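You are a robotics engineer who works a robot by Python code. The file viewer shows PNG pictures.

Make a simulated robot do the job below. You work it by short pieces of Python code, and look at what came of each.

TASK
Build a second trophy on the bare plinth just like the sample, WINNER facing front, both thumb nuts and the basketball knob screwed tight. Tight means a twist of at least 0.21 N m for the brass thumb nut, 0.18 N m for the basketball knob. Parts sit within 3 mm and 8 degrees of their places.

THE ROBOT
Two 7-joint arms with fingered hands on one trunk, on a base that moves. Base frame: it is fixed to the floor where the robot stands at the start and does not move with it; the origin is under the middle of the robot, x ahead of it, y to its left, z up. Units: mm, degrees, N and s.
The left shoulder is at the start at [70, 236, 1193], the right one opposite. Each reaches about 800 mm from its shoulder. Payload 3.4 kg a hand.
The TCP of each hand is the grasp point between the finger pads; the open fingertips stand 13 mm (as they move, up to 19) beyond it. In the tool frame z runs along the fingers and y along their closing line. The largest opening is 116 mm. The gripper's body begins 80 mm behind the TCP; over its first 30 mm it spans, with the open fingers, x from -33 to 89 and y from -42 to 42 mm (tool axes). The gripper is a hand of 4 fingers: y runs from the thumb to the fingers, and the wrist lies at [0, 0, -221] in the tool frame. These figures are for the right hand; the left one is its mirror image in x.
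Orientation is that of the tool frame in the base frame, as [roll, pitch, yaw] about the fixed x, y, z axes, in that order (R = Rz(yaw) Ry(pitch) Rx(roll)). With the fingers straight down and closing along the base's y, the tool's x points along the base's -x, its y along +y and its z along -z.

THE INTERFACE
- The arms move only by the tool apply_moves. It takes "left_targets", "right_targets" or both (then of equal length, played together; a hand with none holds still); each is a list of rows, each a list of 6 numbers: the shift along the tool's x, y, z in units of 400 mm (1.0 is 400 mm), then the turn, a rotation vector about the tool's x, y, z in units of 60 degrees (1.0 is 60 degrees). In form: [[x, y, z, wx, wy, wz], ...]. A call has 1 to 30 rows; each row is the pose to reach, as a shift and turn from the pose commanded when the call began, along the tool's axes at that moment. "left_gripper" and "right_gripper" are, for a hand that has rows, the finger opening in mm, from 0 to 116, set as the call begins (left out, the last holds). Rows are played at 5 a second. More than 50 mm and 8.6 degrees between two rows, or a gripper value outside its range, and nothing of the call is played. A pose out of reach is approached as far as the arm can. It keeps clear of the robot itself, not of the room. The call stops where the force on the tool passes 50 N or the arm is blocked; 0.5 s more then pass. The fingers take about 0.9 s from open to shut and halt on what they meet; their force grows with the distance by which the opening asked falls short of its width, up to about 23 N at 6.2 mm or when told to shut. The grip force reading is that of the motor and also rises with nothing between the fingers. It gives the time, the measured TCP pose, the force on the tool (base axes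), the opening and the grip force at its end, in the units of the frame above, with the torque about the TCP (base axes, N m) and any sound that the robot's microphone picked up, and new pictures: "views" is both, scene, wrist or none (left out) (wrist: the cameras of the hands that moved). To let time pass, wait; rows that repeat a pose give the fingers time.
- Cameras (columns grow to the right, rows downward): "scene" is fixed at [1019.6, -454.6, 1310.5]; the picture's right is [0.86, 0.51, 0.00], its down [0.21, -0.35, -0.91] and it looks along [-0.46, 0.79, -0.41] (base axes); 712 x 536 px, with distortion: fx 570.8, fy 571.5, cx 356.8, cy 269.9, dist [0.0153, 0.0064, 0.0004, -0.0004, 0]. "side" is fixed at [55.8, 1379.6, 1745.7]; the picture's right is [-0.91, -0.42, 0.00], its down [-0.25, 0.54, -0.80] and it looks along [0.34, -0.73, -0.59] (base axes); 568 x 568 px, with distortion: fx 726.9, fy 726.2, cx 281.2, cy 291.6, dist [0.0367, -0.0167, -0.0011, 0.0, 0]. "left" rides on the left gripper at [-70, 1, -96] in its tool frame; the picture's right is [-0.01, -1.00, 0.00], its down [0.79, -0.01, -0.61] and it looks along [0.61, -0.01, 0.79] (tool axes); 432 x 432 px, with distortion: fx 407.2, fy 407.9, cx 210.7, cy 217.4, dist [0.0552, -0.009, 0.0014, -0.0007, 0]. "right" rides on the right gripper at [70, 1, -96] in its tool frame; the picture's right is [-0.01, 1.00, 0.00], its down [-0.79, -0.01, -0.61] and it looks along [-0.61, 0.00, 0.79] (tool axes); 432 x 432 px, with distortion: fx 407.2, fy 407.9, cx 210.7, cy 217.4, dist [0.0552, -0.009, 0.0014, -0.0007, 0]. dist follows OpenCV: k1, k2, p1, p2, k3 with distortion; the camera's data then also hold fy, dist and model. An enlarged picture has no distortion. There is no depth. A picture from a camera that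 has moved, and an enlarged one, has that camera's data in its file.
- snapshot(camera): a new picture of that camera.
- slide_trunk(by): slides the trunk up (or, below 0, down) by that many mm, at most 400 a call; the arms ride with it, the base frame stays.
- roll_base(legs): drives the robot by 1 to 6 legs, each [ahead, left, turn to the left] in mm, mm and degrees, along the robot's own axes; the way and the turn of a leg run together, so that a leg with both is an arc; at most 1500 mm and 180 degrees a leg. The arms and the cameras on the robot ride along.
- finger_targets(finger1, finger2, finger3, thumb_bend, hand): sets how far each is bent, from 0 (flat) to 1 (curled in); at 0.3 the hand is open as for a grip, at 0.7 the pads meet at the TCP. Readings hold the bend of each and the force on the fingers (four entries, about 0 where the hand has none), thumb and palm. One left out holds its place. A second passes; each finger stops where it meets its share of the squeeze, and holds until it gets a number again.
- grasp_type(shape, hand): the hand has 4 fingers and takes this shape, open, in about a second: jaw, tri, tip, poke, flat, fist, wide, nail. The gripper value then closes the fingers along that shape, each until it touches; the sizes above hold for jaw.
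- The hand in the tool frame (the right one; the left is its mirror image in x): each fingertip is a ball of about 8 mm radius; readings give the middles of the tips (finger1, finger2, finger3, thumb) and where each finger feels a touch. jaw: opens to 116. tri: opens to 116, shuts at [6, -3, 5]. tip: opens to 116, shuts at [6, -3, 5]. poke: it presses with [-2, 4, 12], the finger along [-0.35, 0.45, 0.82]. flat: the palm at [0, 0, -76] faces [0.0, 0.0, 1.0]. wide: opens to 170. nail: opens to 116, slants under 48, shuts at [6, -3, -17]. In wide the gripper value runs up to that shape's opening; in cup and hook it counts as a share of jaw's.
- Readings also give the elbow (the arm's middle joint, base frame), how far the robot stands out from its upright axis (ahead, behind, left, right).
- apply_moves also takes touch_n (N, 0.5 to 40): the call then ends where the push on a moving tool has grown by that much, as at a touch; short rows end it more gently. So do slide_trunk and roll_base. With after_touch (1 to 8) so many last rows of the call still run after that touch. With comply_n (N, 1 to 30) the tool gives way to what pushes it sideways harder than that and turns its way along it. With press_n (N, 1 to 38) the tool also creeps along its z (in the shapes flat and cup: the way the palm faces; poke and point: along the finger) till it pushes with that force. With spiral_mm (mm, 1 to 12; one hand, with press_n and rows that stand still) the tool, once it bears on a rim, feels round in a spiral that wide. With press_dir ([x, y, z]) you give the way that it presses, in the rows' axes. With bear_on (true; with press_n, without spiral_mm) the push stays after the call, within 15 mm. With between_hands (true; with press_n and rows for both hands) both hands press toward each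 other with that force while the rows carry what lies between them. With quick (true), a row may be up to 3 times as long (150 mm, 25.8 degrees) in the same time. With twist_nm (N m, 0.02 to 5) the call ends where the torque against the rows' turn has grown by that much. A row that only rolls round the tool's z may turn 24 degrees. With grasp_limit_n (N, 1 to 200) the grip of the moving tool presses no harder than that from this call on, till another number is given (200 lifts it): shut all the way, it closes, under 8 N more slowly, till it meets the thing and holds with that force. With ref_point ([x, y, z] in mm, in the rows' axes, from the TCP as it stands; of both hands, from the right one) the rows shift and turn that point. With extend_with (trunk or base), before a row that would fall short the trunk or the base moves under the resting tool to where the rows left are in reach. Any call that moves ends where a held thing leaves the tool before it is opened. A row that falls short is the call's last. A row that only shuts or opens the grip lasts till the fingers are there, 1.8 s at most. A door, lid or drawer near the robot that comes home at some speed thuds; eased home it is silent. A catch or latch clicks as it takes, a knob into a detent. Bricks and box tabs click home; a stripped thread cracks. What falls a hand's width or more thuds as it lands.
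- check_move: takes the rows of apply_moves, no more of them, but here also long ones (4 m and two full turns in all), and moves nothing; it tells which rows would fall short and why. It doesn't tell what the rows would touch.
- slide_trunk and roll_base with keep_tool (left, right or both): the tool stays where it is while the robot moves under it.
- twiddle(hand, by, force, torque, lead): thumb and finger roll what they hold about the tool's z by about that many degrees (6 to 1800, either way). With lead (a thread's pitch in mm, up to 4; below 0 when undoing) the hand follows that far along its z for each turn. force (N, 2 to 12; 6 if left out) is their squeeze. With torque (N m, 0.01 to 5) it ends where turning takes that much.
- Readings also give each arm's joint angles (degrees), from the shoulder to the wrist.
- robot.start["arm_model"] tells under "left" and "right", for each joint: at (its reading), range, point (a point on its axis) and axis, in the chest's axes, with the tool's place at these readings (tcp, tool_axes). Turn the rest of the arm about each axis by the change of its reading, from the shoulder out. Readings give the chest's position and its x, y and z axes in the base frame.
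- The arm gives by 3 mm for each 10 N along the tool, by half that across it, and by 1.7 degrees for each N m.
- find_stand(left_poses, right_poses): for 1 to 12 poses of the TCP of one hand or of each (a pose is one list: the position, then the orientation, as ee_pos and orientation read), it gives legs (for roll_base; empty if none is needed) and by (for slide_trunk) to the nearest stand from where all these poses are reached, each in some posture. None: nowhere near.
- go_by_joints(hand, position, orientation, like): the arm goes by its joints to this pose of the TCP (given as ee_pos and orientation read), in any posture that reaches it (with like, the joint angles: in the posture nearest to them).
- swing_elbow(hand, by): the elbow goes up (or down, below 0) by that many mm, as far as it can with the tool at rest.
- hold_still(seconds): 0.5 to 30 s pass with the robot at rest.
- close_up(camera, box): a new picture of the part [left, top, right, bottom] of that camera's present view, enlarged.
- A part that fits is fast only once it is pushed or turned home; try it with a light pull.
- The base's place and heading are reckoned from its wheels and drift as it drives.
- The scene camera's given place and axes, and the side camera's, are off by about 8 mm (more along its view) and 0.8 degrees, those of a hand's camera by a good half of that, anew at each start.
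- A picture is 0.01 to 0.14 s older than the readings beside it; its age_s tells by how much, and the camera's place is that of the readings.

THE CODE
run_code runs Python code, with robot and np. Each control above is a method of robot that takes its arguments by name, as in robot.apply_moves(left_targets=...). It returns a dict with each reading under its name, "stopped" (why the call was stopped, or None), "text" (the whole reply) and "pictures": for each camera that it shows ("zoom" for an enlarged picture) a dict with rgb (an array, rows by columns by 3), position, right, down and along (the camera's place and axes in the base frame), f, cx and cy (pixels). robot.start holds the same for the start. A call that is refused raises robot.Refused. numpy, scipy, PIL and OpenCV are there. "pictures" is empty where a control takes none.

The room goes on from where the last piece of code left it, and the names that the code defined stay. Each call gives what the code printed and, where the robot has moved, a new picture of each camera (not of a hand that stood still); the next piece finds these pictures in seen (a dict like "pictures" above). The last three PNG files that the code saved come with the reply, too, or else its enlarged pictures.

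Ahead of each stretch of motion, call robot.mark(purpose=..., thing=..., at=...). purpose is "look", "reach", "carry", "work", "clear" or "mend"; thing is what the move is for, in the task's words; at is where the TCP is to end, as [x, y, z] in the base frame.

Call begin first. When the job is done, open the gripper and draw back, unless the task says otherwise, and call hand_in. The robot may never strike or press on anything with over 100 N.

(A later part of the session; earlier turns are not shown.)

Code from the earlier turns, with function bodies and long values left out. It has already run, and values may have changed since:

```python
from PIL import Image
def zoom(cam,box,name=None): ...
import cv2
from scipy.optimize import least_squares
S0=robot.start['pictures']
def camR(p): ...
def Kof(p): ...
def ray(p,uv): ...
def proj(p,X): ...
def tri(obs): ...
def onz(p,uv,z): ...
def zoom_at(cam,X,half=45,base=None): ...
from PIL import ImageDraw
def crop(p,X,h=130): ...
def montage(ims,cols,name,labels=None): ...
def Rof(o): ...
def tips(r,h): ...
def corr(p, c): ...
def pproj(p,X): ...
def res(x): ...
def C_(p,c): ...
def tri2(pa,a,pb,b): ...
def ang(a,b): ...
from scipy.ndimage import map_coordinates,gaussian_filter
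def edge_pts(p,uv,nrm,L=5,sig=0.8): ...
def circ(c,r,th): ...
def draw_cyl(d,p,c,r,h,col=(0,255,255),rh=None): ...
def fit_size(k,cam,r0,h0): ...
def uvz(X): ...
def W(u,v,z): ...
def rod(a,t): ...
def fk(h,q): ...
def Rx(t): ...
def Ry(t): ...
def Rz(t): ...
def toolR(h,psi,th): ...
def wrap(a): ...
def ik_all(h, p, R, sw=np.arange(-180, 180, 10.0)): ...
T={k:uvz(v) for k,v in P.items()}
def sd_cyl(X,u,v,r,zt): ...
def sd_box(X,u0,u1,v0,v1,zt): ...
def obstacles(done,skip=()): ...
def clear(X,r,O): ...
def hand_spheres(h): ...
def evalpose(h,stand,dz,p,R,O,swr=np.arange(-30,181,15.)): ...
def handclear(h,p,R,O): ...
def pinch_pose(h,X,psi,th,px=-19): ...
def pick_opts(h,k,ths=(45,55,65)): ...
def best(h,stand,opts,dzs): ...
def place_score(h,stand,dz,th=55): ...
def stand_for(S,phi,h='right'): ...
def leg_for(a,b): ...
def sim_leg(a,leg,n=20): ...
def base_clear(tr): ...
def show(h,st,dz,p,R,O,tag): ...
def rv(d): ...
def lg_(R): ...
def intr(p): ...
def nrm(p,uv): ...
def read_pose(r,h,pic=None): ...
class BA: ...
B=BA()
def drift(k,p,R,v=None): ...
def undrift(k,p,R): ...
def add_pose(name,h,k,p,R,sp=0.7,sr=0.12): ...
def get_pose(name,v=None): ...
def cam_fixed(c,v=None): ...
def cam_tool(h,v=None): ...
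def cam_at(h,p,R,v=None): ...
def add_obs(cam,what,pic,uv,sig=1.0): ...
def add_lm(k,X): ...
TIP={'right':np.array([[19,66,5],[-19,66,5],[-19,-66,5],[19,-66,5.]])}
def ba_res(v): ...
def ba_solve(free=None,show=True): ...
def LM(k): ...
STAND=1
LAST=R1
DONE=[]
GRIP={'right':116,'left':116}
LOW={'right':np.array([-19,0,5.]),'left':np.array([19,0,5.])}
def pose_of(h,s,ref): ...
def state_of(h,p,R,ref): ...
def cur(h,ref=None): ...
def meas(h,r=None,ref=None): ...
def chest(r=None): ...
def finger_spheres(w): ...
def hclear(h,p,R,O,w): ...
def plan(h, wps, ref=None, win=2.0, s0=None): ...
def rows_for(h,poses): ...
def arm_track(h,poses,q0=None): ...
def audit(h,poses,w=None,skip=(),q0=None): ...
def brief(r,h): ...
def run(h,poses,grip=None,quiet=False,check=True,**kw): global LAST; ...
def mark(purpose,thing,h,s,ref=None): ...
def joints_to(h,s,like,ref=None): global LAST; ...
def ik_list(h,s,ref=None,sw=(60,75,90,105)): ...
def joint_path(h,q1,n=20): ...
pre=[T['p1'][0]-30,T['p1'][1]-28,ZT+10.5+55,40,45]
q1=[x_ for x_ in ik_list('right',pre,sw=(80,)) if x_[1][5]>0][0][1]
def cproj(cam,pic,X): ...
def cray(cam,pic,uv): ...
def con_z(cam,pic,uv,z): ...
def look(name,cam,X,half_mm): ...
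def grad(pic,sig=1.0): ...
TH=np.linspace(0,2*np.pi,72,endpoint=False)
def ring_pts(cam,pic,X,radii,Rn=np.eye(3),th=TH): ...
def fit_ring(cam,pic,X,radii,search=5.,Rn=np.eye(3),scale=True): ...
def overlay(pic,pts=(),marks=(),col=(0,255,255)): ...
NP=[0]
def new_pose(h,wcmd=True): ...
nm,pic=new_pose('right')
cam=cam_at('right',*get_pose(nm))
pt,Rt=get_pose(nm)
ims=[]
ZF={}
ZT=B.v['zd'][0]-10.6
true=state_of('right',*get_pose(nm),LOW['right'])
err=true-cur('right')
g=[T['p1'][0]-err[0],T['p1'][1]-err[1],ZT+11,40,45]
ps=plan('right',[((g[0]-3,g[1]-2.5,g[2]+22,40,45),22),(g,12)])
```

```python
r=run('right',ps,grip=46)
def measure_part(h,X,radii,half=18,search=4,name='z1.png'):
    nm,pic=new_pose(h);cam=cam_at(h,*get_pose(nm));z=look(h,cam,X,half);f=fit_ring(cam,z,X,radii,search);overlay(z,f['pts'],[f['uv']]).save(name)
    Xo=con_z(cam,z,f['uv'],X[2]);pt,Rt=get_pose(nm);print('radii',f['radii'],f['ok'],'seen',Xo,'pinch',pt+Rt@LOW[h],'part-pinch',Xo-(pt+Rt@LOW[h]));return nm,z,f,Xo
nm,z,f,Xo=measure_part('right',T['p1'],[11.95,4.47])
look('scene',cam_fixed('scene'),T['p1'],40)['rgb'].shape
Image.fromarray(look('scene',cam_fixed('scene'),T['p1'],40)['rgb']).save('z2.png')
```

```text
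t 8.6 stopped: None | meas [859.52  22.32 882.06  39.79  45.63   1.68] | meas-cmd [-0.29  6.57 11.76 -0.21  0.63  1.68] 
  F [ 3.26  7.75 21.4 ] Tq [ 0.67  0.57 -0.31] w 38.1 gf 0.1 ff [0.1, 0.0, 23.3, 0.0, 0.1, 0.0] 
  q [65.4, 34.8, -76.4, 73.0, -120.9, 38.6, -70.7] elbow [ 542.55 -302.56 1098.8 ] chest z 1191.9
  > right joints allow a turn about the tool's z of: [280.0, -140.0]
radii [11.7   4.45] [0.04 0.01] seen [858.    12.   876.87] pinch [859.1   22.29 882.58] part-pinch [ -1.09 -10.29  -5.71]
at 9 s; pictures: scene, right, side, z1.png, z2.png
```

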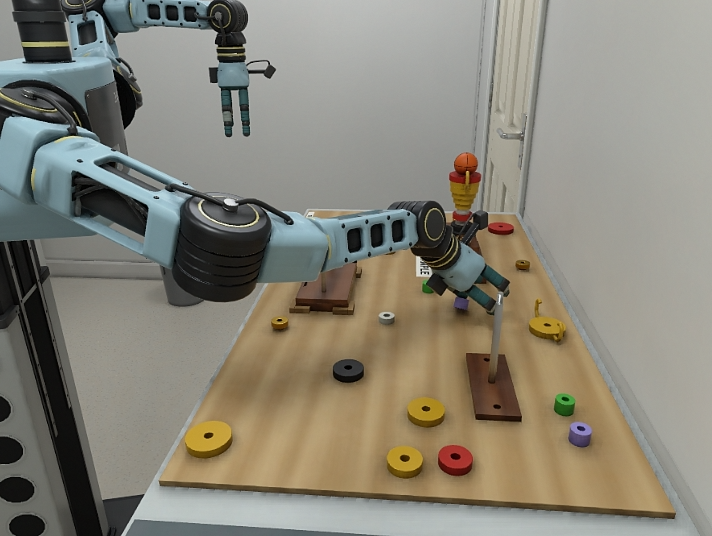

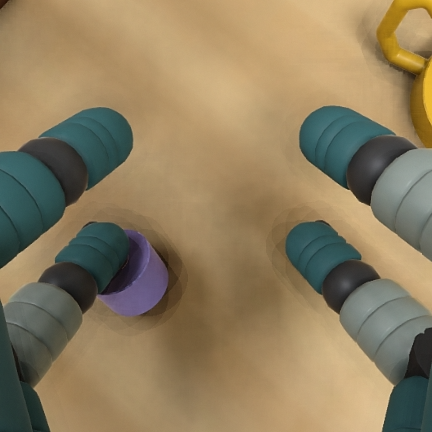

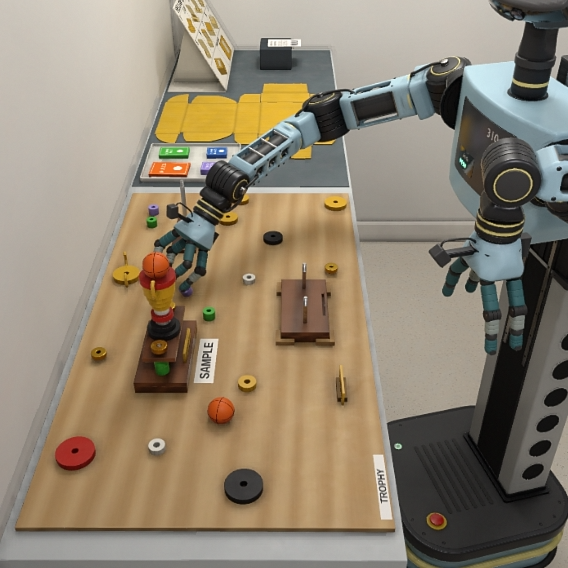

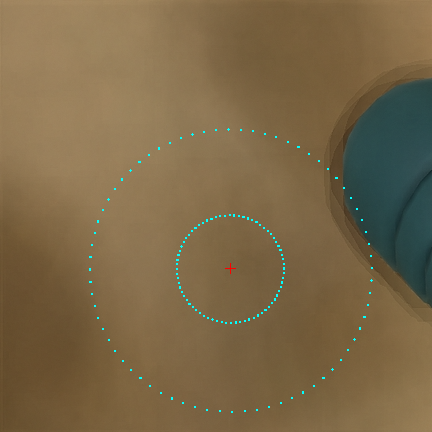

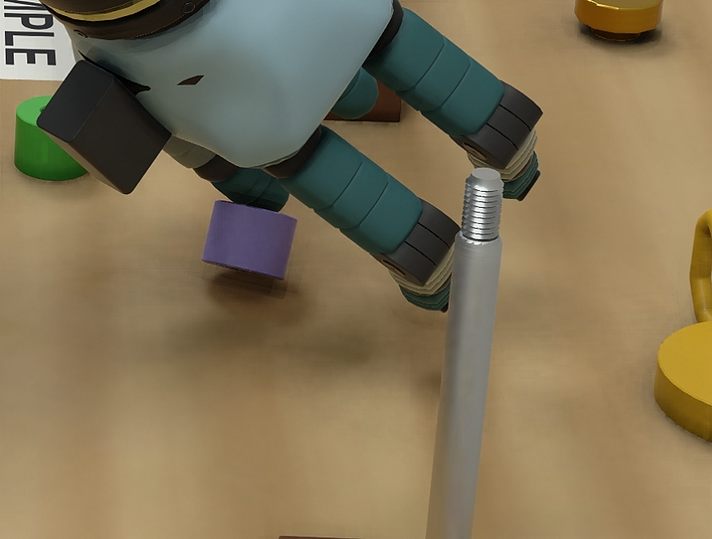

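```python
print(r['text'])
a1=zoom('right',[60,190,200,330]);a2=zoom('side',[140,245,234,339]);a3=zoom('scene',[405,255,523,344])
montage([Image.fromarray(x_['rgb']) for x_ in(a1,a2,a3)],3,'z1.png')
for p_,R_ in ps: print(state_of('right',p_,R_,LOW['right']))
```

```text
time_s: 8.6
left_ee_pos: [152.2, 528.2, 1106.8]
left_orientation: [-179.8, 0.0, -140.2]
left_wrist_force: [-0.3, -0.1, -0.2]
left_ft_torque: [0.01, 0.01, -0.01]
left_width: 115.6
left_grasp_force: 0.0
left_shape: jaw
left_bend: [0.3, 0.3, 0.3, 0.3]
left_finger forces: [0.0, 0.0, 0.0, 0.1, 0.0, 0.1]
left_fingertips: [[-19.3, 65.6, 5.0], [18.7, 65.3, 5.8], [19.7, -66.4, 4.6], [-19.0, -66.5, 5.0]]
left_joint angles: [33.6, 124.7, -17.7, 129.9, -55.3, 86.6, -66.6]
left_elbow: [-132.7, 415.2, 1331.1]
right_ee_pos: [778.4, 388.3, 899.2]
right_orientation: [-177.6, -45.6, 62.7]
right_wrist_force: [-0.3, 8.4, 21.4]
right_ft_torque: [0.37, 0.8, -0.31]
right_width: 38.1
right_grasp_force: 0.1
right_shape: jaw
right_bend: [0.61, 0.61, 0.52, 0.57]
right_finger forces: [0.1, 0.0, 23.3, 0.0, 0.1, 0.0]
right_fingertips: [[19.6, 21.3, 2.8], [-18.5, 21.2, 3.6], [-18.7, -33.5, 3.8], [19.3, -24.3, 2.5]]
right_touch: [-, -, [-23.4, -37.6, 12.5], -]
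right_joint angles: [65.4, 34.8, -76.4, 73.0, -120.9, 38.6, -70.7]
right_elbow: [619.5, -46.0, 1098.8]
right joints allow a turn about the tool's z of: [280.0, -140.0]
trunk travel left (down, up): [-700.0, 240.0]
robot x, y, heading: [159.0, 52.8, 39.6]
stands out: [726.0, 263.0, 545.0, 437.0]
chest position: [157.4, 55.2, 1191.9]
chest axes: [[0.7687, 0.6396, 0.0004], [-0.6396, 0.7687, -0.0031], [-0.0023, 0.0021, 1.0]]
[833.32  -9.28 920.68  39.98  45.    -0.  ]
[842.43  -0.54 909.67  39.99  45.     0.  ]
[852.75   9.32 895.45  40.    45.     0.  ]
[858.03  14.25 882.52  40.    45.     0.  ]
[859.37  15.39 873.49  40.    45.     0.  ]
[859.81  15.76 870.3   40.    45.     0.  ]
at 9 s; pictures: none, as the robot has not moved
```

View /workdir/runs/start0/z1.png

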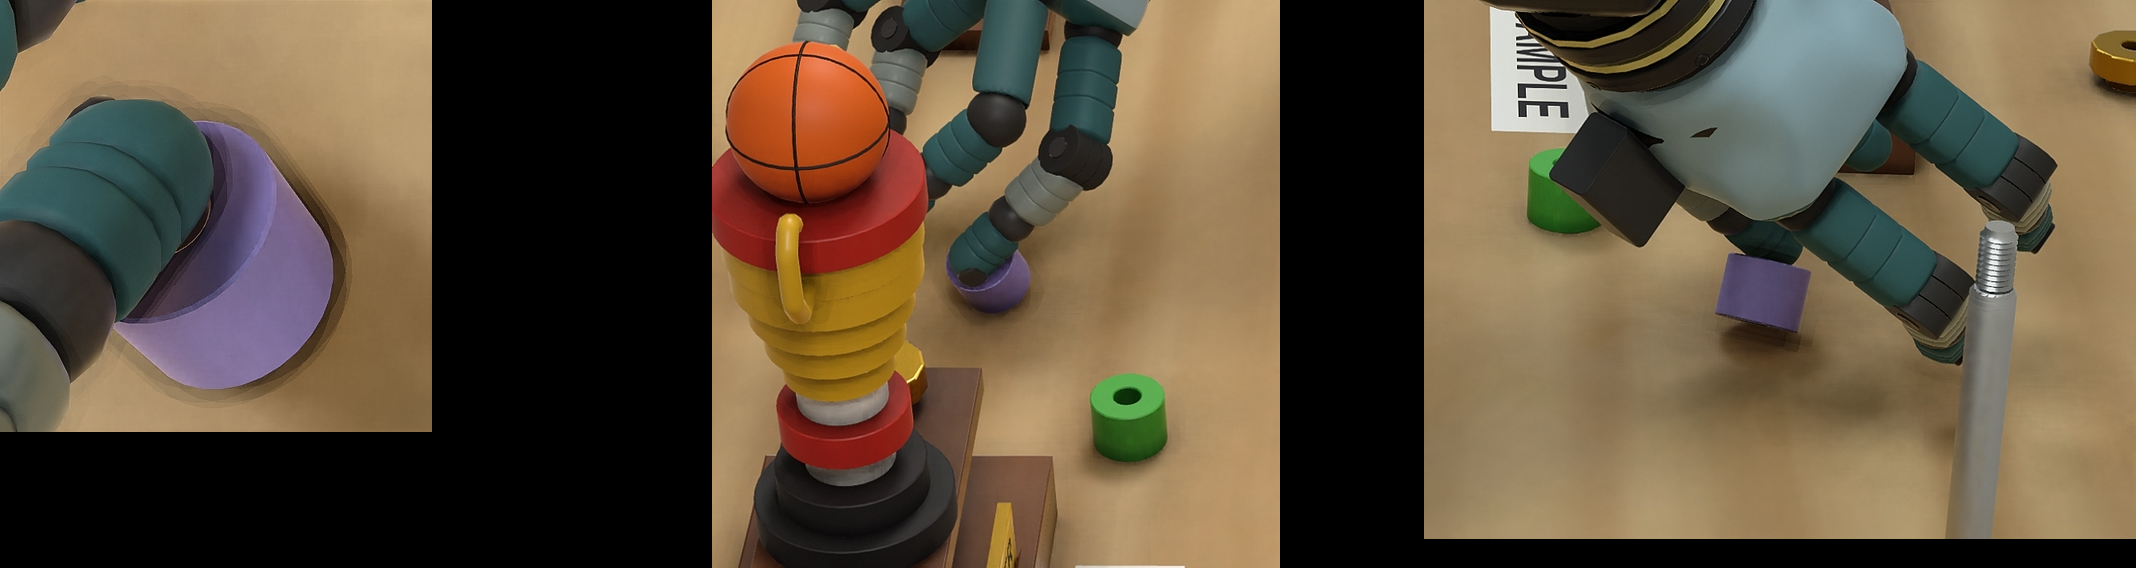

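```python
sn=robot.snapshot(camera='right');print(sn['text']);print(sn.keys())
nm2=list(B.pose)[-1];pt,Rt=get_pose(nm2);cam=cam_at('right',pt,Rt);pic=sn['pictures']['right'];pts=[]
for t_ in r['right_fingertips']:
    X=pt+Rt@np.array(t_);u,v=cproj(cam,pic,X);rr=8*pic['f']/(cam[1][2]@(X-cam[0]));pts+=[(u+rr*np.cos(t),v+rr*np.sin(t)) for t in TH[::2]]
overlay(pic,pts,[cproj(cam,pic,T['p1'])],col=(255,0,0)).resize((864,864)).save('y1.png')
ims=[]
for c in('scene','side'):
    cf=cam_fixed(c);z=look(c,cf,pt,70);pts=[]
    for t_ in r['right_fingertips']:
        X=pt+Rt@np.array(t_);u,v=cproj(cf,z,X);rr=8*z['f']/(cf[1][2]@(X-cf[0]));pts+=[(u+rr*np.cos(t),v+rr*np.sin(t)) for t in TH[::3]]
    ims.append(overlay(z,pts,[cproj(cf,z,T['p1'])],col=(255,0,0)))
montage(ims,2,'y2.png')
```

```text
taken
dict_keys(['stopped', 'text', 'taken', 'pictures'])
at 9 s; pictures: y1.png, y2.png
```

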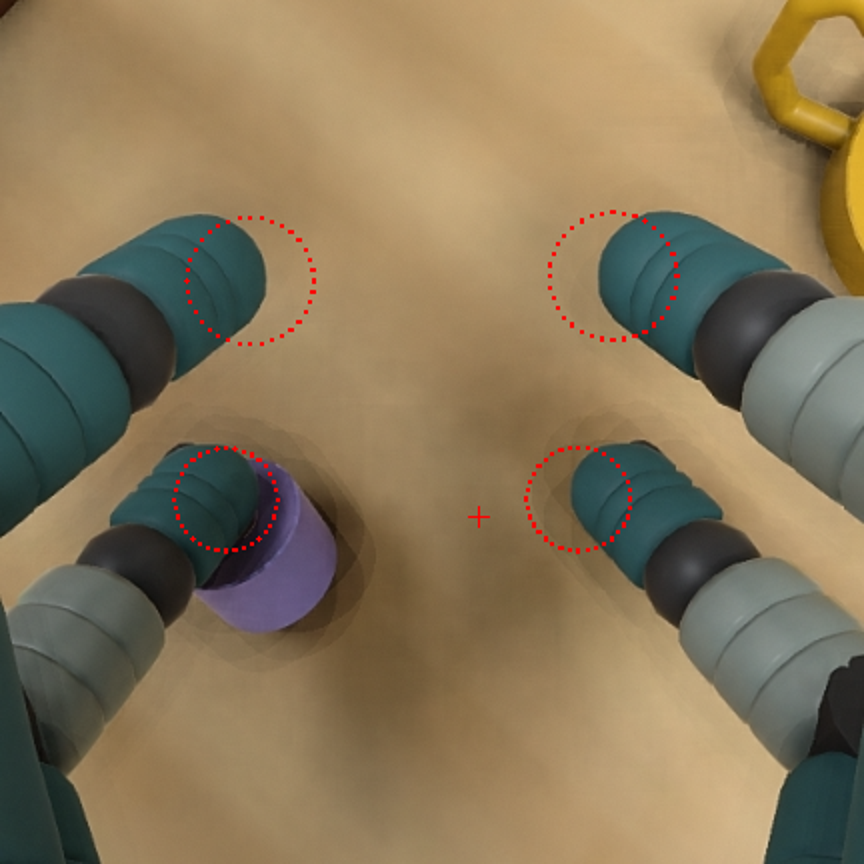

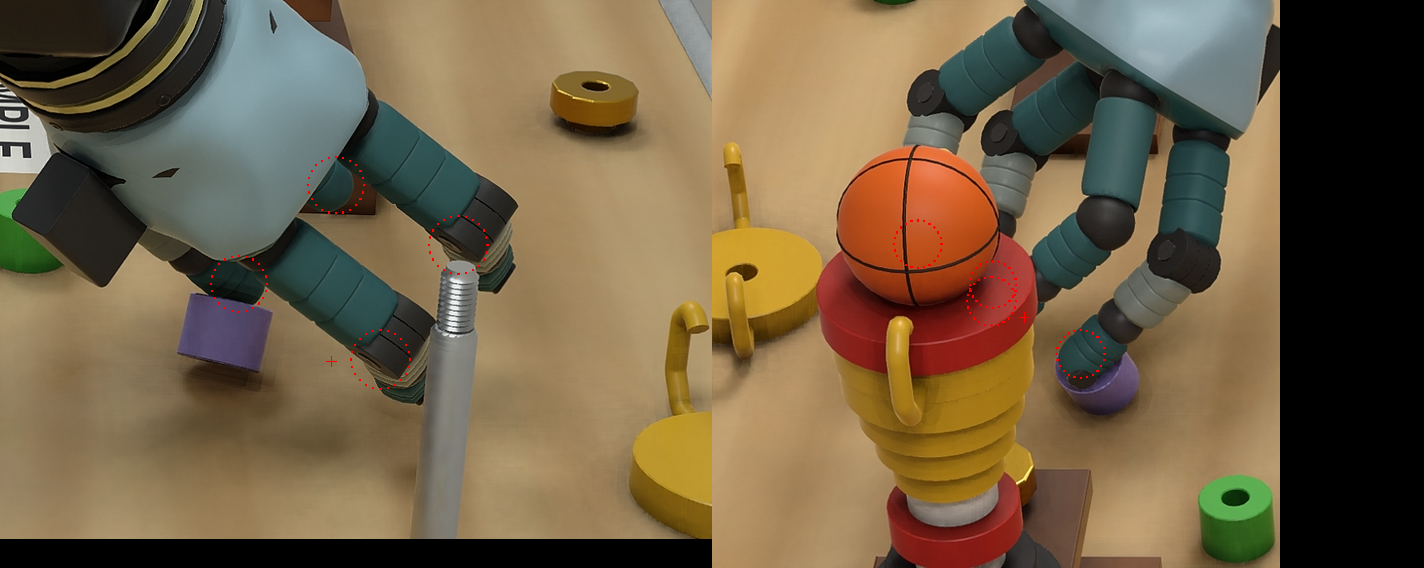

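```python
s=cur('right');s2=s.copy();s2[2]=ZT+36
mark('mend','purple spacer','right',s2)
s1=s.copy();s1[2]=ZT+25;
ps=plan('right',[(s1,5),(s2,6)],win=1.0);print(len(ps))
r=run('right',ps);print(r['right_fingertips'],r['right_bend'])
```

```text
6
t 10.7 stopped: None | meas [861.28  16.1  895.28  39.97  44.9   -0.  ] | meas-cmd [ 1.47  0.35 -0.02 -0.03 -0.1  -0.  ] 
  F [ 0.02 -0.67  0.1 ] Tq [ 0.01 -0.02  0.01] w 45.5 gf 0.0 ff [0.0, 0.0, 0.0, 0.0, 0.1, 0.0] 
  q [67.0, 35.9, -76.4, 75.4, -121.9, 41.7, -70.0] elbow [ 541.83 -305.53 1107.3 ] chest z 1191.1
  > right joints allow a turn about the tool's z of: [280.0, -110.0]
[[18.7, 30.7, 5.0], [-19.6, 30.0, 5.9], [-19.3, -31.2, 5.1], [18.9, -31.3, 4.8]] [0.54, 0.55, 0.54, 0.54]
at 11 s; pictures: scene, right, side
```

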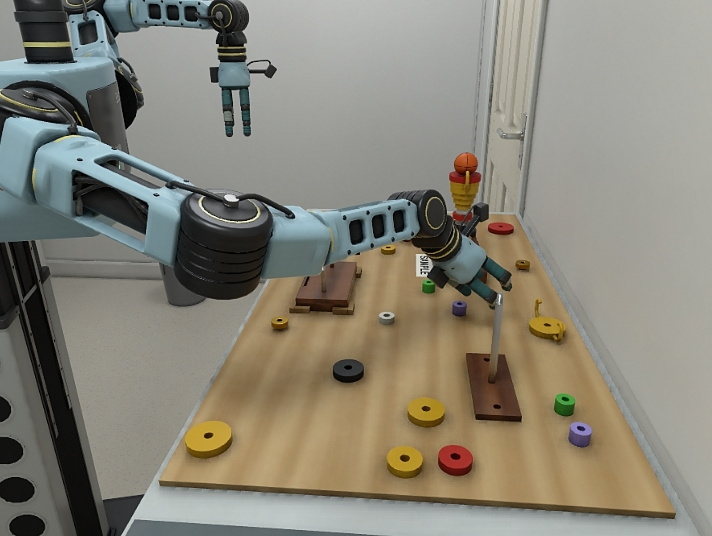

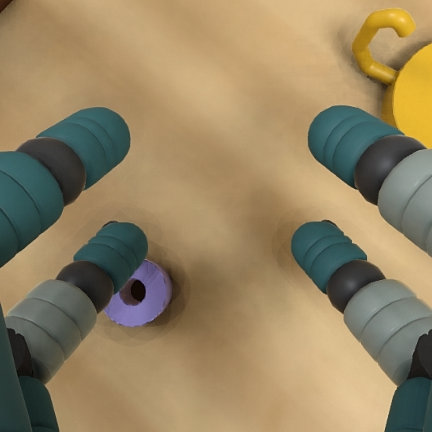

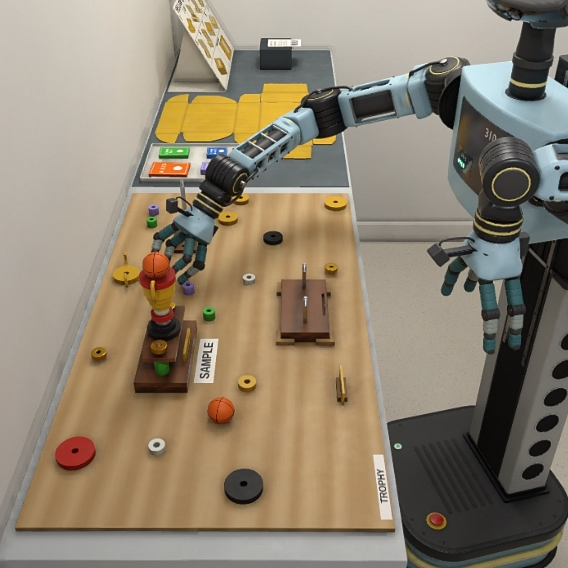

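```python
import os
CNT=[0]
def fn():
    CNT[0]+=1;return 'p%03d.png'%CNT[0]
del B.pose[nm2];del B.v['p',nm2]
nm,pic=new_pose('right');cam=cam_at('right',*get_pose(nm))
X0=con_z(cam,pic,(134,292),T['p1'][2]);ims=[];obs_=[]
for c,cm in[('right',cam),('scene',cam_fixed('scene')),('side',cam_fixed('side'))]:
    z=look(c,cm,X0,18);f=fit_ring(cm,z,X0,[11.95,4.47],4,scale=False);Xo=con_z(cm,z,f['uv'],X0[2]);print(c,Xo,f['radii'],f['ok']);ims.append(overlay(z,f['pts'],[f['uv']]));obs_.append((c,z,f,Xo))
montage(ims,3,fn());print(state_of('right',*get_pose(nm),LOW['right']),cur('right'))
```

```text
right [830.18  30.69 876.87] [11.88  4.44] [0.57 0.81]
scene [829.58  30.44 876.87] [11.91  4.51] [0.97 0.93]
side [829.83  30.22 876.87] [11.96  4.48] [0.83 0.99]
[860.81  16.33 894.99  40.    44.88   0.03] [859.81  15.76 895.3   40.    45.     0.  ]
at 11 s; pictures: none, as the robot has not moved
```

```python
add_lm('p1b',[829.9,30.4,876.8])
for c,z,f,Xo in obs_: add_obs(nm if c=='right' else c,'p1b',z,f['uv'],2.0 if c=='right' else 0.7)
B.extra.append(lambda v:(v['l','p1b'][2]-v['l','p1'][2])/0.1)
ba_solve(show=False);T.update({k:LM(k) for k in T});T['p1']=LM('p1b');ZT=B.v['zd'][0]-10.6
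err=state_of('right',*get_pose(nm),LOW['right'])-cur('right');print(err,T['p1'],ZT,B.v['right'],B.v['d',1])
g=[T['p1'][0]-err[0],T['p1'][1]-err[1],ZT+11,40,45]
mark('reach','purple spacer','right',g)
ps=plan('right',[((g[0],g[1],g[2]+22,40,45),18),(g,9)],win=1.2);audit('right',ps)
r=run('right',ps)
nm,z,f,Xo=measure_part('right',T['p1'],[11.95,4.47],name=fn())
```

```text
[ 0.76  0.43 -0.28  0.   -0.13  0.03] [829.8   30.45 876.88] 859.2633836953715 [-2.51  0.11  6.71 -0.07  0.4   0.33] [-2.09  0.4   0.26 -0.07]
rows 6 hand: 3.0 table row 5 | 9.8 p1 row 0 [-19. -31.   5.]
  arm clear 114, joint margin 33, D 473..489, end q [  64.   36.  -78.   81. -131.   41.  -61.] sw 78.0
t 12.2 stopped: None | meas [829.15  30.87 871.18  39.96  44.9    0.  ] | meas-cmd [ 0.11  0.85  0.91 -0.04 -0.1   0.  ] 
  F [-0.16 -0.81  0.1 ] Tq [ 0.   -0.01 -0.05] w 45.6 gf 0.1 ff [0.0, 0.0, 0.1, 0.0, 0.0, 0.1] 
  q [63.5, 36.3, -77.5, 81.2, -130.6, 41.5, -61.0] elbow [ 539.11 -309.01 1088.  ] chest z 1191.2
  > right joints allow a turn about the tool's z of: [280.0, -170.0]
radii [11.85  4.43] [1.   0.89] seen [829.03  30.72 876.88] pinch [828.98  30.96 870.69] part-pinch [ 0.05 -0.24  6.19]
at 12 s; pictures: scene, right, side, p002.png
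```

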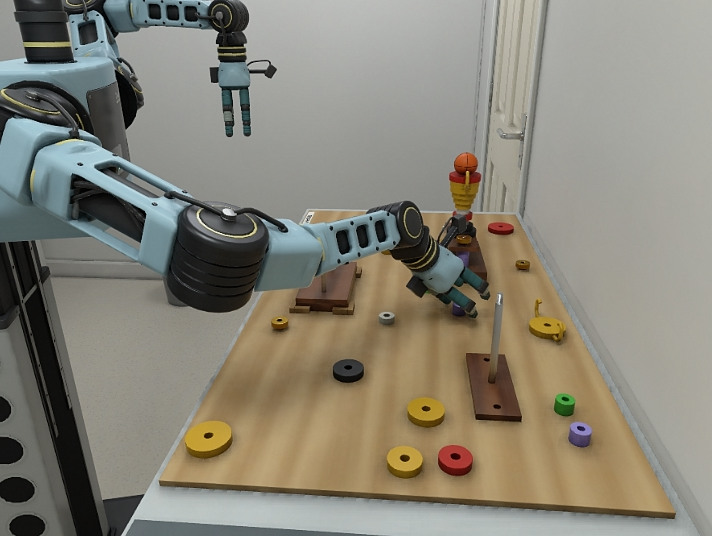

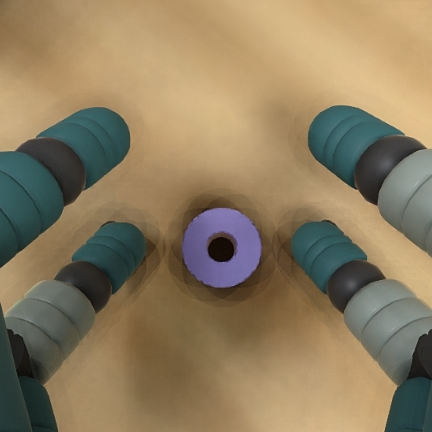

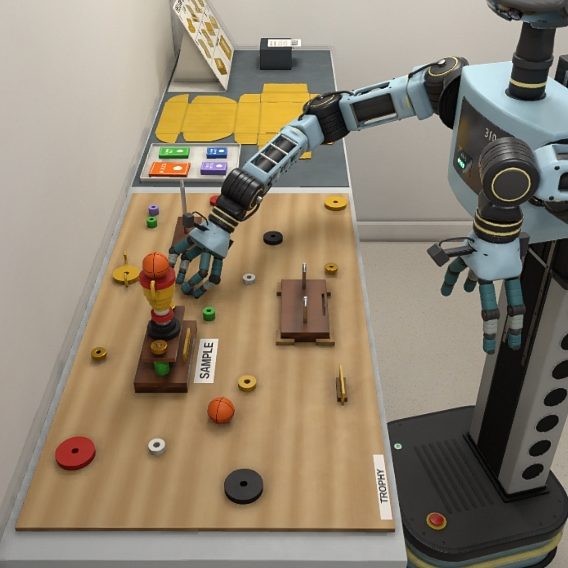

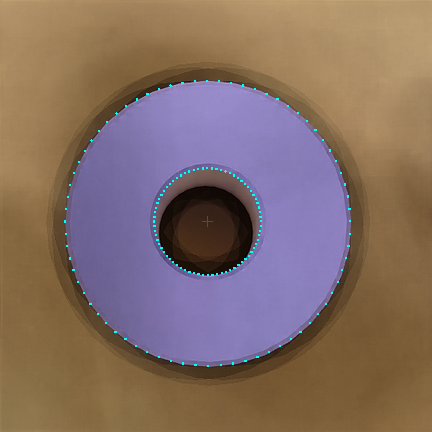

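```python
add_obs(nm,'p1b',z,f['uv'],2.0)
def grip(h,w,n=1,**kw):
    global LAST
    r=robot.apply_moves(**{h+'_targets':[[0.]*6]*n,h+'_gripper':float(w)},**kw);LAST=r;GRIP[h]=w;brief(r,h);print('  tips',r[h+'_fingertips'],r.get(h+'_touch'));return r
r=grip('right',16)
```

```text
t 13.5 stopped: None | meas [829.11  30.99 870.98  40.06  44.9    0.  ] | meas-cmd [ 0.08  0.97  0.71  0.06 -0.1   0.  ] 
  F [0.08 0.4  0.6 ] Tq [-0.01 -0.03 -0.02] w 16.2 gf 0.1 ff [0.0, 2.2, 2.2, 0.0, 0.0, 0.0] 
  q [63.4, 36.2, -77.5, 81.2, -130.6, 41.5, -61.0] elbow [ 538.33 -309.97 1091.8 ] chest z 1191.2
  > right joints allow a turn about the tool's z of: [280.0, -170.0]
  tips [[18.2, 7.4, 0.8], [-19.2, 17.1, 5.4], [-18.9, -17.9, 5.1], [19.7, -10.9, 2.5]] [None, [-19.4, 11.3, 4.0], [-17.9, -12.1, 5.2], None]
at 13 s; pictures: scene, right, side
```

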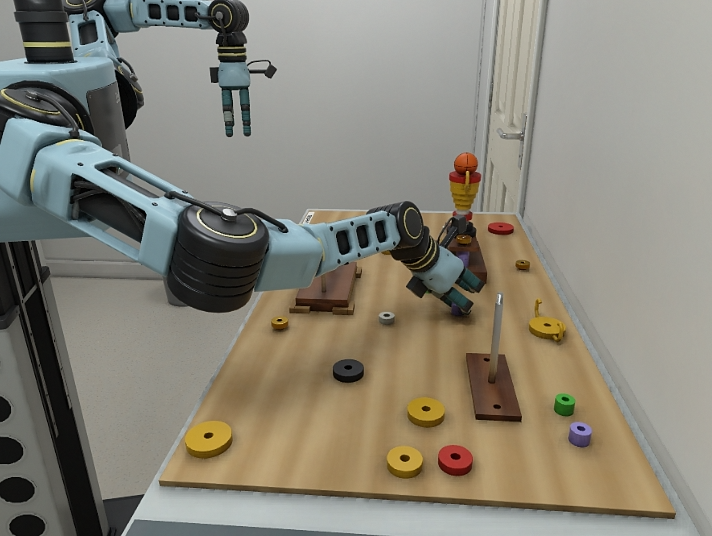

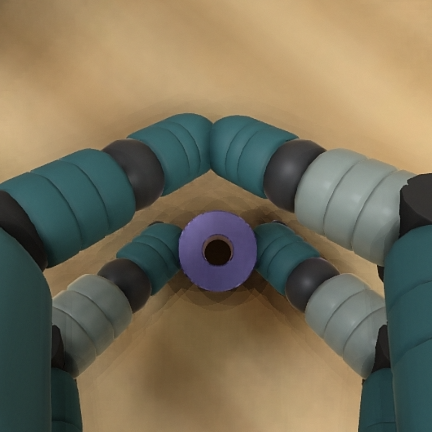

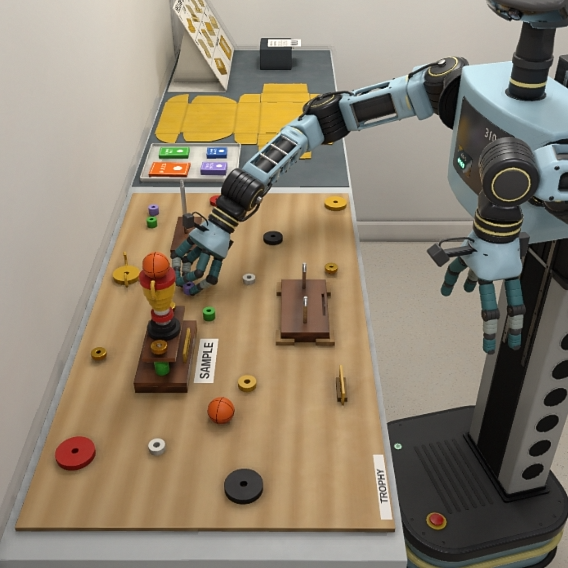

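```python
SR=LM('sR');SL=LM('sL');print(SR,SL)
DONE+=['p1'];s=cur('right')
hov=[SR[0]-err[0],SR[1]-err[1],SR[2]+11+10,72,45]
ps=plan('right',[((s[0],s[1],s[2]+25,40,45),14),((s[0]-60,s[1]+2,hov[2]+12,48,45),40),((hov[0]+12,hov[1],hov[2]+12,72,45),40),(hov,14)])
ps=[pose_of('right',s,LOW['right'])]*2+ps
audit('right',ps,w=24)
mark('carry','purple spacer','right',[SR[0],SR[1],893,72,45])
r=run('right',ps,grip=0,grasp_limit_n=14);print(r['right_fingertips'],r.get('right_touch'))
```

```text
[595.16  48.04 941.9 ] [594.96 157.94 941.68]
rows 14 hand: 3.0 table row 0 | 19.1 sR row 13 [-19. -20.   5.]
  arm clear 128, joint margin 14, D 296..478, end q [  63.   56.  -74.  130. -118.   52.  -71.] sw 78.0
t 17.6 stopped: None | meas [594.8   48.16 963.36  71.94  45.     0.07] | meas-cmd [ 0.4   0.56  0.46 -0.06  0.    0.07] 
  F [ 0.45 -0.21 -0.1 ] Tq [0.   0.01 0.  ] w 6.3 gf 13.6 ff [0.1, 12.7, 12.6, 0.0, 0.1, 0.0] 
  q [65.4, 56.9, -76.1, 131.0, -118.6, 50.1, -70.0] elbow [ 504.57 -398.15 1127.6 ] chest z 1193.2
  > right joints allow a turn about the tool's z of: [290.0, -110.0]
[[18.5, 5.0, 3.2], [-19.2, 15.5, 4.9], [-19.1, -16.8, 5.6], [18.7, -4.5, 3.0]] [None, [-18.6, 11.3, 3.6], [-17.5, -11.5, 4.5], None]
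at 18 s; pictures: scene, right, side
```

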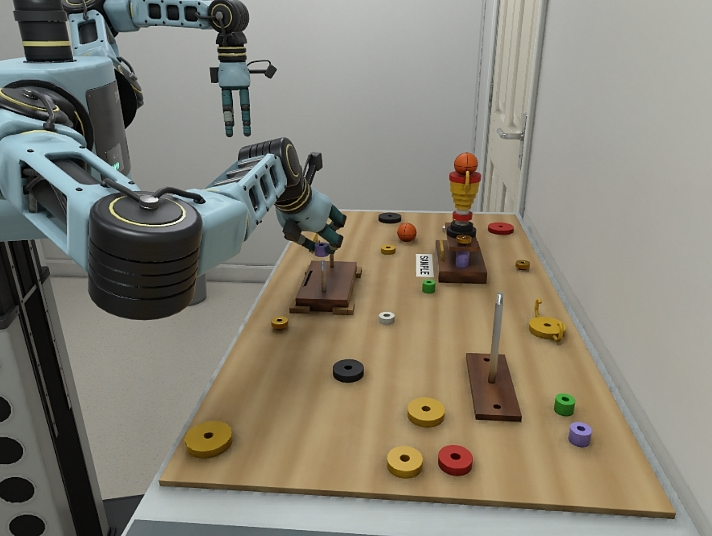

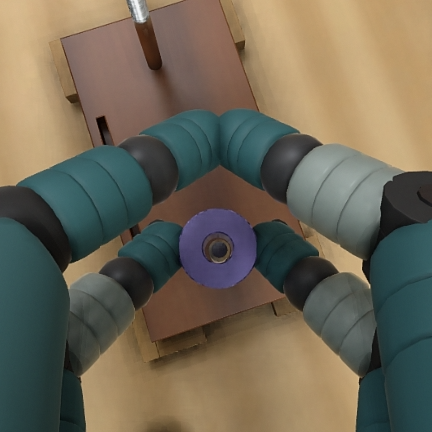

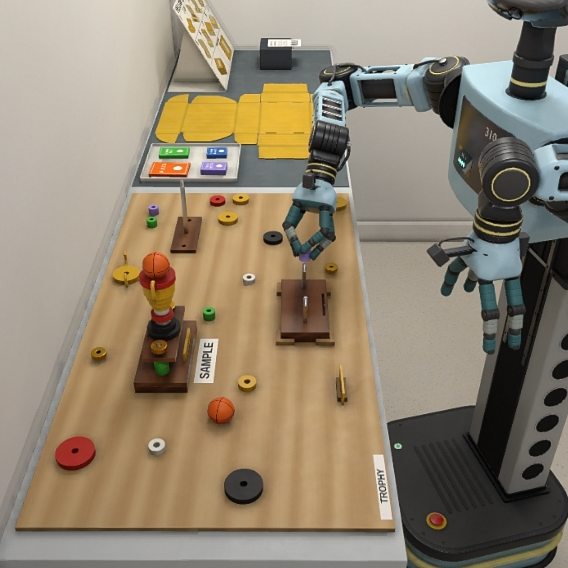

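```python
def held_ring(h,Xg,Ro,Rh,H,tip,half=16,rt=2.9):
    # Xg: guess of the centre of the held ring's top face; tip: stud tip
    nm,pic=new_pose(h);pt,Rt=get_pose(nm);cam=cam_at(h,pt,Rt);z=look(h,cam,Xg,half);f=fit_ring(cam,z,Xg,[Ro,Rh],3,scale=False)
    Xt=con_z(cam,z,f['uv'],Xg[2]);z2=look(h,cam,Xg-[0,0,H],7)
    fb=fit_ring(cam,z2,Xt-[0,0,H],[Rh],0.8,scale=False);Xb=con_z(cam,z2,fb['uv'],Xg[2]-H)
    ft=fit_ring(cam,z2,tip,[rt],2.5,scale=False);Xs=con_z(cam,z2,ft['uv'],tip[2])
    print('top',Xt,f['radii'],f['ok'],'\nbottom',Xb,fb['radii'],fb['ok'],'\ntip',Xs,ft['radii'],ft['ok'],'model tip',tip,'\ntip-bottom',Xs-Xb,'top-bottom',Xt-Xb,'top-pinch',Xt-(pt+Rt@LOW[h]))
    ims=[overlay(z,f['pts'],[f['uv']]),overlay(z2,np.concatenate([fb['pts'],ft['pts']]),[fb['uv'],ft['uv']])]
    for c in('scene','side'):
        cf=cam_fixed(c);zz=look(c,cf,Xt-[0,0,H],30);pts=np.concatenate([ring_pts(cf,zz,Xt,[Ro])[0][::2],ring_pts(cf,zz,Xb,[Ro])[0][::2],ring_pts(cf,zz,Xs,[rt])[0][::6]])
        u,v=cproj(cf,zz,Xb);ims.append(overlay(zz,pts).crop((int(u-216),int(v-216),int(u+216),int(v+216))))
    montage(ims,4,fn());return dict(nm=nm,Xt=Xt,Xb=Xb,Xs=Xs,z2=z2,ft=ft,pinch=pt+Rt@LOW[h])
m=held_ring('right',meas('right')[:3]+[0,0,6.2],11.9,4.45,17.5,SR)
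```

```text
top [593.48  47.82 969.56] [11.94  4.89] [0.82 1.  ] 
bottom [593.54  47.98 952.06] [4.35] [0.42] 
tip [594.91  48.68 941.9 ] [2.94] [0.89] model tip [595.16  48.04 941.9 ] 
tip-bottom [  1.37   0.7  -10.16] top-bottom [-0.05 -0.16 17.5 ] top-pinch [-0.96 -0.09  6.47]
at 20 s; pictures: p003.png
```

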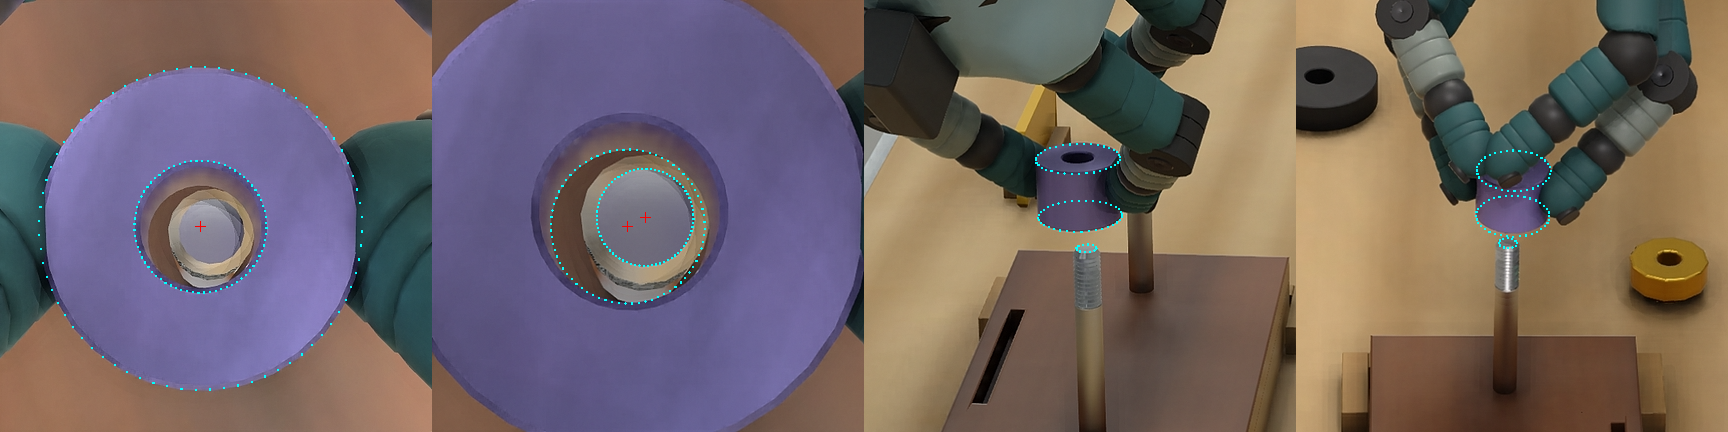

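```python
add_obs(m['nm'],'sR',m['z2'],m['ft']['uv'],3.0)
ZP_=SR[2]-59.0
def lower_on(h,m,zseat,touch=6,gap=0.4,v=5.0,dxy=None):
    s=cur(h);d=(m['Xs']-m['Xb'])[:2] if dxy is None else np.array(dxy);a_=s.copy();a_[:2]+=d;a_[2]-=max((m['Xb'][2]-m['Xs'][2])*0.5,0);b_=a_.copy();b_[2]=s[2]-(m['Xb'][2]-zseat)+gap
    ps=plan(h,[(a_,v),(b_,v)],win=0.6);audit(h,ps,w=24,skip=['sR','sL','rod','stack']);return run(h,ps,touch_n=touch)
r=lower_on('right',m,ZP_)
```

```text
rows 15 hand: 3.8 plinth row 14 | 68.8 nut1 row 14 [ -42.    0. -102.]
  arm clear 146, joint margin 14, D 298..318, end q [  60.   55.  -84.  125. -129.   42.  -70.] sw 81.0
t 25.8 stopped: None | meas [596.45  48.18 894.76  72.01  45.     0.14] | meas-cmd [ 0.67 -0.13  0.62  0.01  0.    0.14] 
  F [-0.58 -0.06 -0.5 ] Tq [0.01 0.02 0.03] w 6.3 gf 13.9 ff [0.0, 13.2, 13.5, 0.0, 0.0, 0.0] 
  q [57.3, 55.2, -80.4, 125.8, -128.6, 43.0, -70.8] elbow [ 495.64 -394.34 1102.7 ] chest z 1193.2
  > right joints allow a turn about the tool's z of: [300.0, -170.0]
at 26 s; pictures: scene, right, side
```

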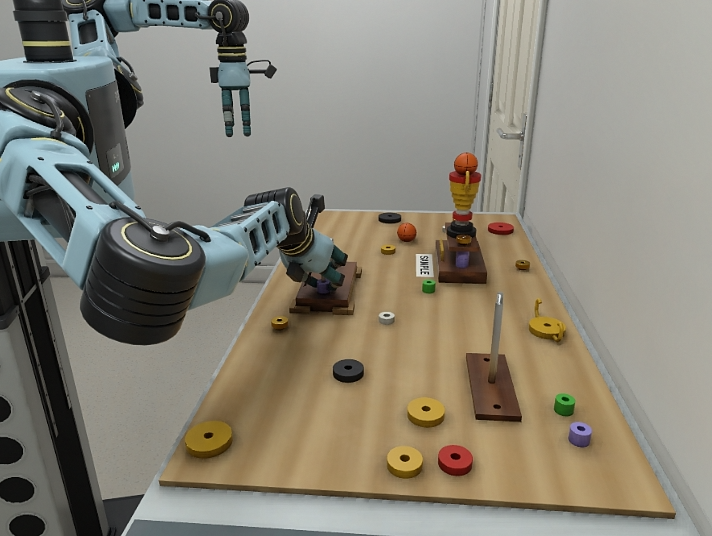

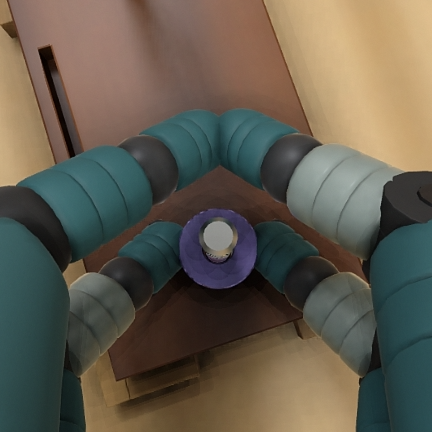

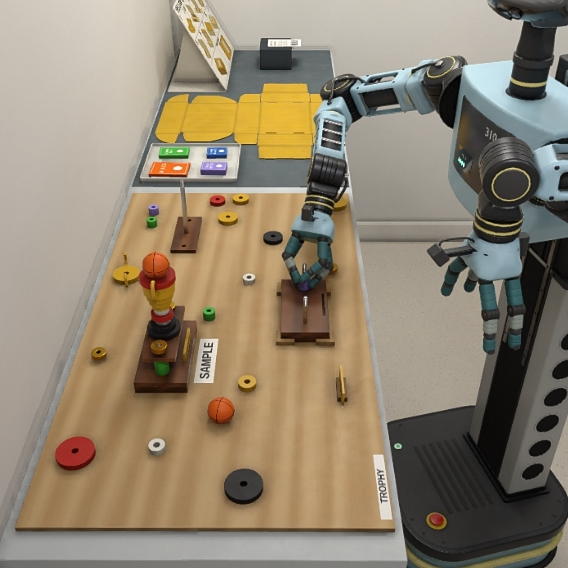

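```python
ERR={'right':np.array([0.7,0.3,0.3]),'left':np.zeros(3)}   # true minus commanded
def tgt(h,X,psi,th): return list(np.array(X,float)-ERR[h])+[psi,th]
s=cur('right');g=tgt('right',[T['p2'][0],T['p2'][1],ZT+11.5],12,45)
ps=plan('right',[((s[0],s[1]-6,s[2]+55,72,45),22),((s[0]+25,s[1]-60,s[2]+85,62,45),42),((790,-300,960,15,45),45),((g[0]-8,g[1]-2,g[2]+35,12,45),40),(g,12)])
ps=[pose_of('right',s,LOW['right'])]*2+ps
audit('right',ps[2:],w=44)
```

```text
rows 21 hand: 3.2 table row 20 | 7.6 g2 row 20 [-19. -30.   5.]
  arm clear 92, joint margin 9, D 277..538, end q [  46.   42.  -32.   55. -128.   45.  -91.] sw 54.0
at 26 s; pictures: none, as the robot has not moved
```

```python
mark('clear','purple spacer','right',state_of('right',*ps[5],LOW['right']))
mark('reach','second purple spacer','right',g)
r=run('right',ps,grip=44)
nm,z,f,Xo=measure_part('right',T['p2'],[11.9,4.45],name=fn())
```

```text
t 31.4 stopped: None | meas [ 945.08 -283.17  871.21   12.19   44.7    -0.07] | meas-cmd [-1.26  1.39  0.75  0.19 -0.3  -0.07] 
  F [-0.77  0.47 -0.1 ] Tq [ 0.    0.03 -0.03] w 43.9 gf 0.1 ff [0.0, 0.0, 0.0, 0.0, 0.1, 0.1] 
  q [64.1, 53.0, -74.1, 57.1, -108.1, 32.9, -79.2] elbow [ 511.53 -380.77 1116.5 ] chest z 1191.8
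  > right joints allow a turn about the tool's z of: [260.0, -90.0]
radii [11.85  4.44] [1.   0.79] seen [ 946.13 -283.95  876.91] pinch [ 945.42 -283.61  870.78] part-pinch [ 0.7  -0.33  6.13]
at 31 s; pictures: scene, right, side, p004.png
```

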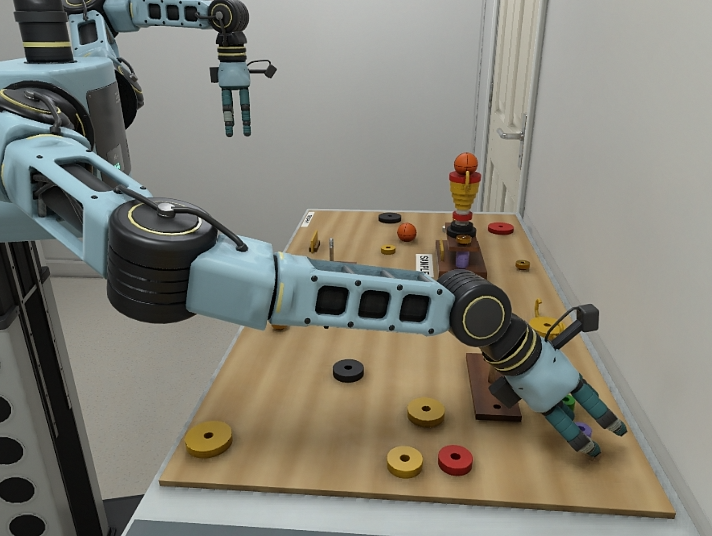

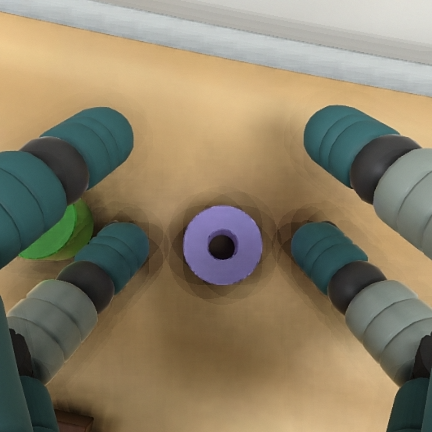

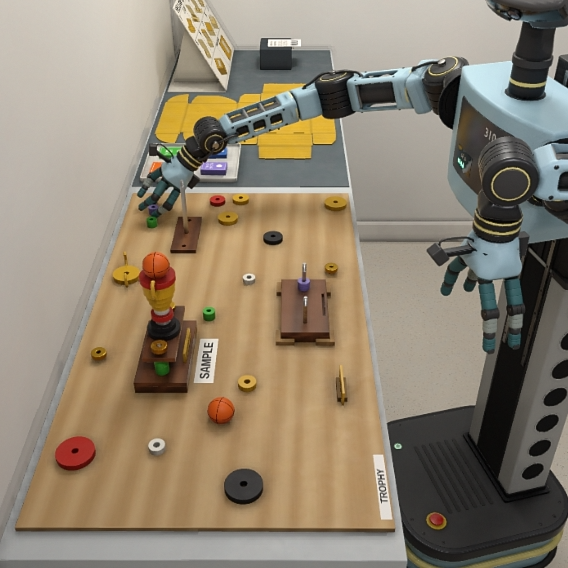

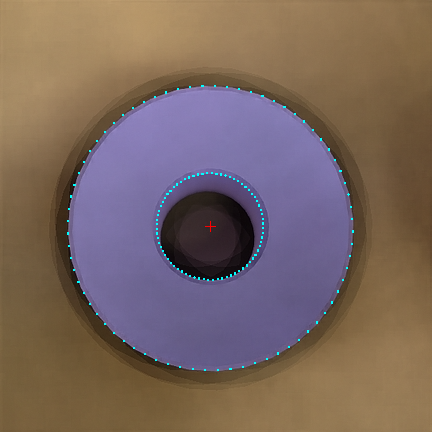

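```python
add_obs(nm,'p2',z,f['uv'],2.0)
def held_ok(r,h,fmin=4):
    ff=r[h+'_finger forces'];assert ff[1]>fmin and ff[2]>fmin,ff
r=grip('right',0);held_ok(r,'right');DONE+=['p2'];s=cur('right')
hov=tgt('right',[SR[0]+1.0,SR[1]+0.2,SR[2]+11.5+9],72,45)
ps=plan('right',[((s[0]-3,s[1],s[2]+30,12,45),16),((790,-300,965,15,45),45),((hov[0]+25,hov[1]-60,hov[2]+18,62,45),45),((hov[0]+2,hov[1]-4,hov[2]+12,72,45),30),(hov,14)])
audit('right',ps,w=24)
mark('carry','second purple spacer','right',[SR[0],SR[1],912,72,45])
r=run('right',ps);held_ok(r,'right')
m=held_ring('right',meas('right')[:3]+[0,0,6.1],11.9,4.45,17.5,SR)
```

```text
t 33.9 stopped: None | meas [ 945.04 -283.27  870.81   12.12   44.7    -0.14] | meas-cmd [-1.3   1.29  0.35  0.12 -0.3  -0.14] 
  F [-0.59  0.39  0.4 ] Tq [ 0.01 -0.   -0.01] w 3.9 gf 13.6 ff [0.0, 12.7, 12.6, 0.0, 0.0, 0.0] 
  q [64.1, 53.0, -74.2, 57.1, -108.3, 32.8, -79.0] elbow [ 511.53 -380.77 1116.5 ] chest z 1191.8
  > right joints allow a turn about the tool's z of: [260.0, -90.0]
  tips [[19.4, 6.0, 5.2], [-18.8, 18.4, 4.1], [-19.2, -14.9, 3.8], [19.1, -4.3, 3.4]] [None, [-18.3, 11.7, 4.5], [-18.8, -9.7, 4.1], None]
rows 19 hand: 7.2 table row 0 | 17.3 g2 row 0 [-19. -20.   5.]
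  arm clear 93, joint margin 9, D 275..534, end q [  33.   43.  -43.  130. -125.   69.  -84.] sw 54.0
t 38.3 stopped: None | meas [594.24  48.42 963.86  72.08  45.     0.21] | meas-cmd [-1.22  0.48  1.76  0.08  0.    0.21] 
  F [ 0.06  0.85 -0.4 ] Tq [-0.01 -0.04  0.01] w 3.9 gf 13.8 ff [0.0, 12.2, 12.2, 0.0, 0.0, 0.0] 
  q [65.0, 56.7, -75.5, 130.6, -117.9, 50.2, -70.8] elbow [ 505.87 -398.2  1124.8 ] chest z 1191.4
  > right joints allow a turn about the tool's z of: [290.0, -110.0]
top [594.85  48.18 969.96] [11.91  4.45] [0.74 0.76] 
bottom [594.74  48.28 952.46] [4.47] [0.74] 
tip [594.06  48.12 941.9 ] [2.95] [0.94] model tip [595.16  48.04 941.9 ] 
tip-bottom [ -0.67  -0.16 -10.56] top-bottom [ 0.12 -0.1  17.5 ] top-pinch [0.89 0.04 6.49]
at 38 s; pictures: scene, right, side, p005.png
```

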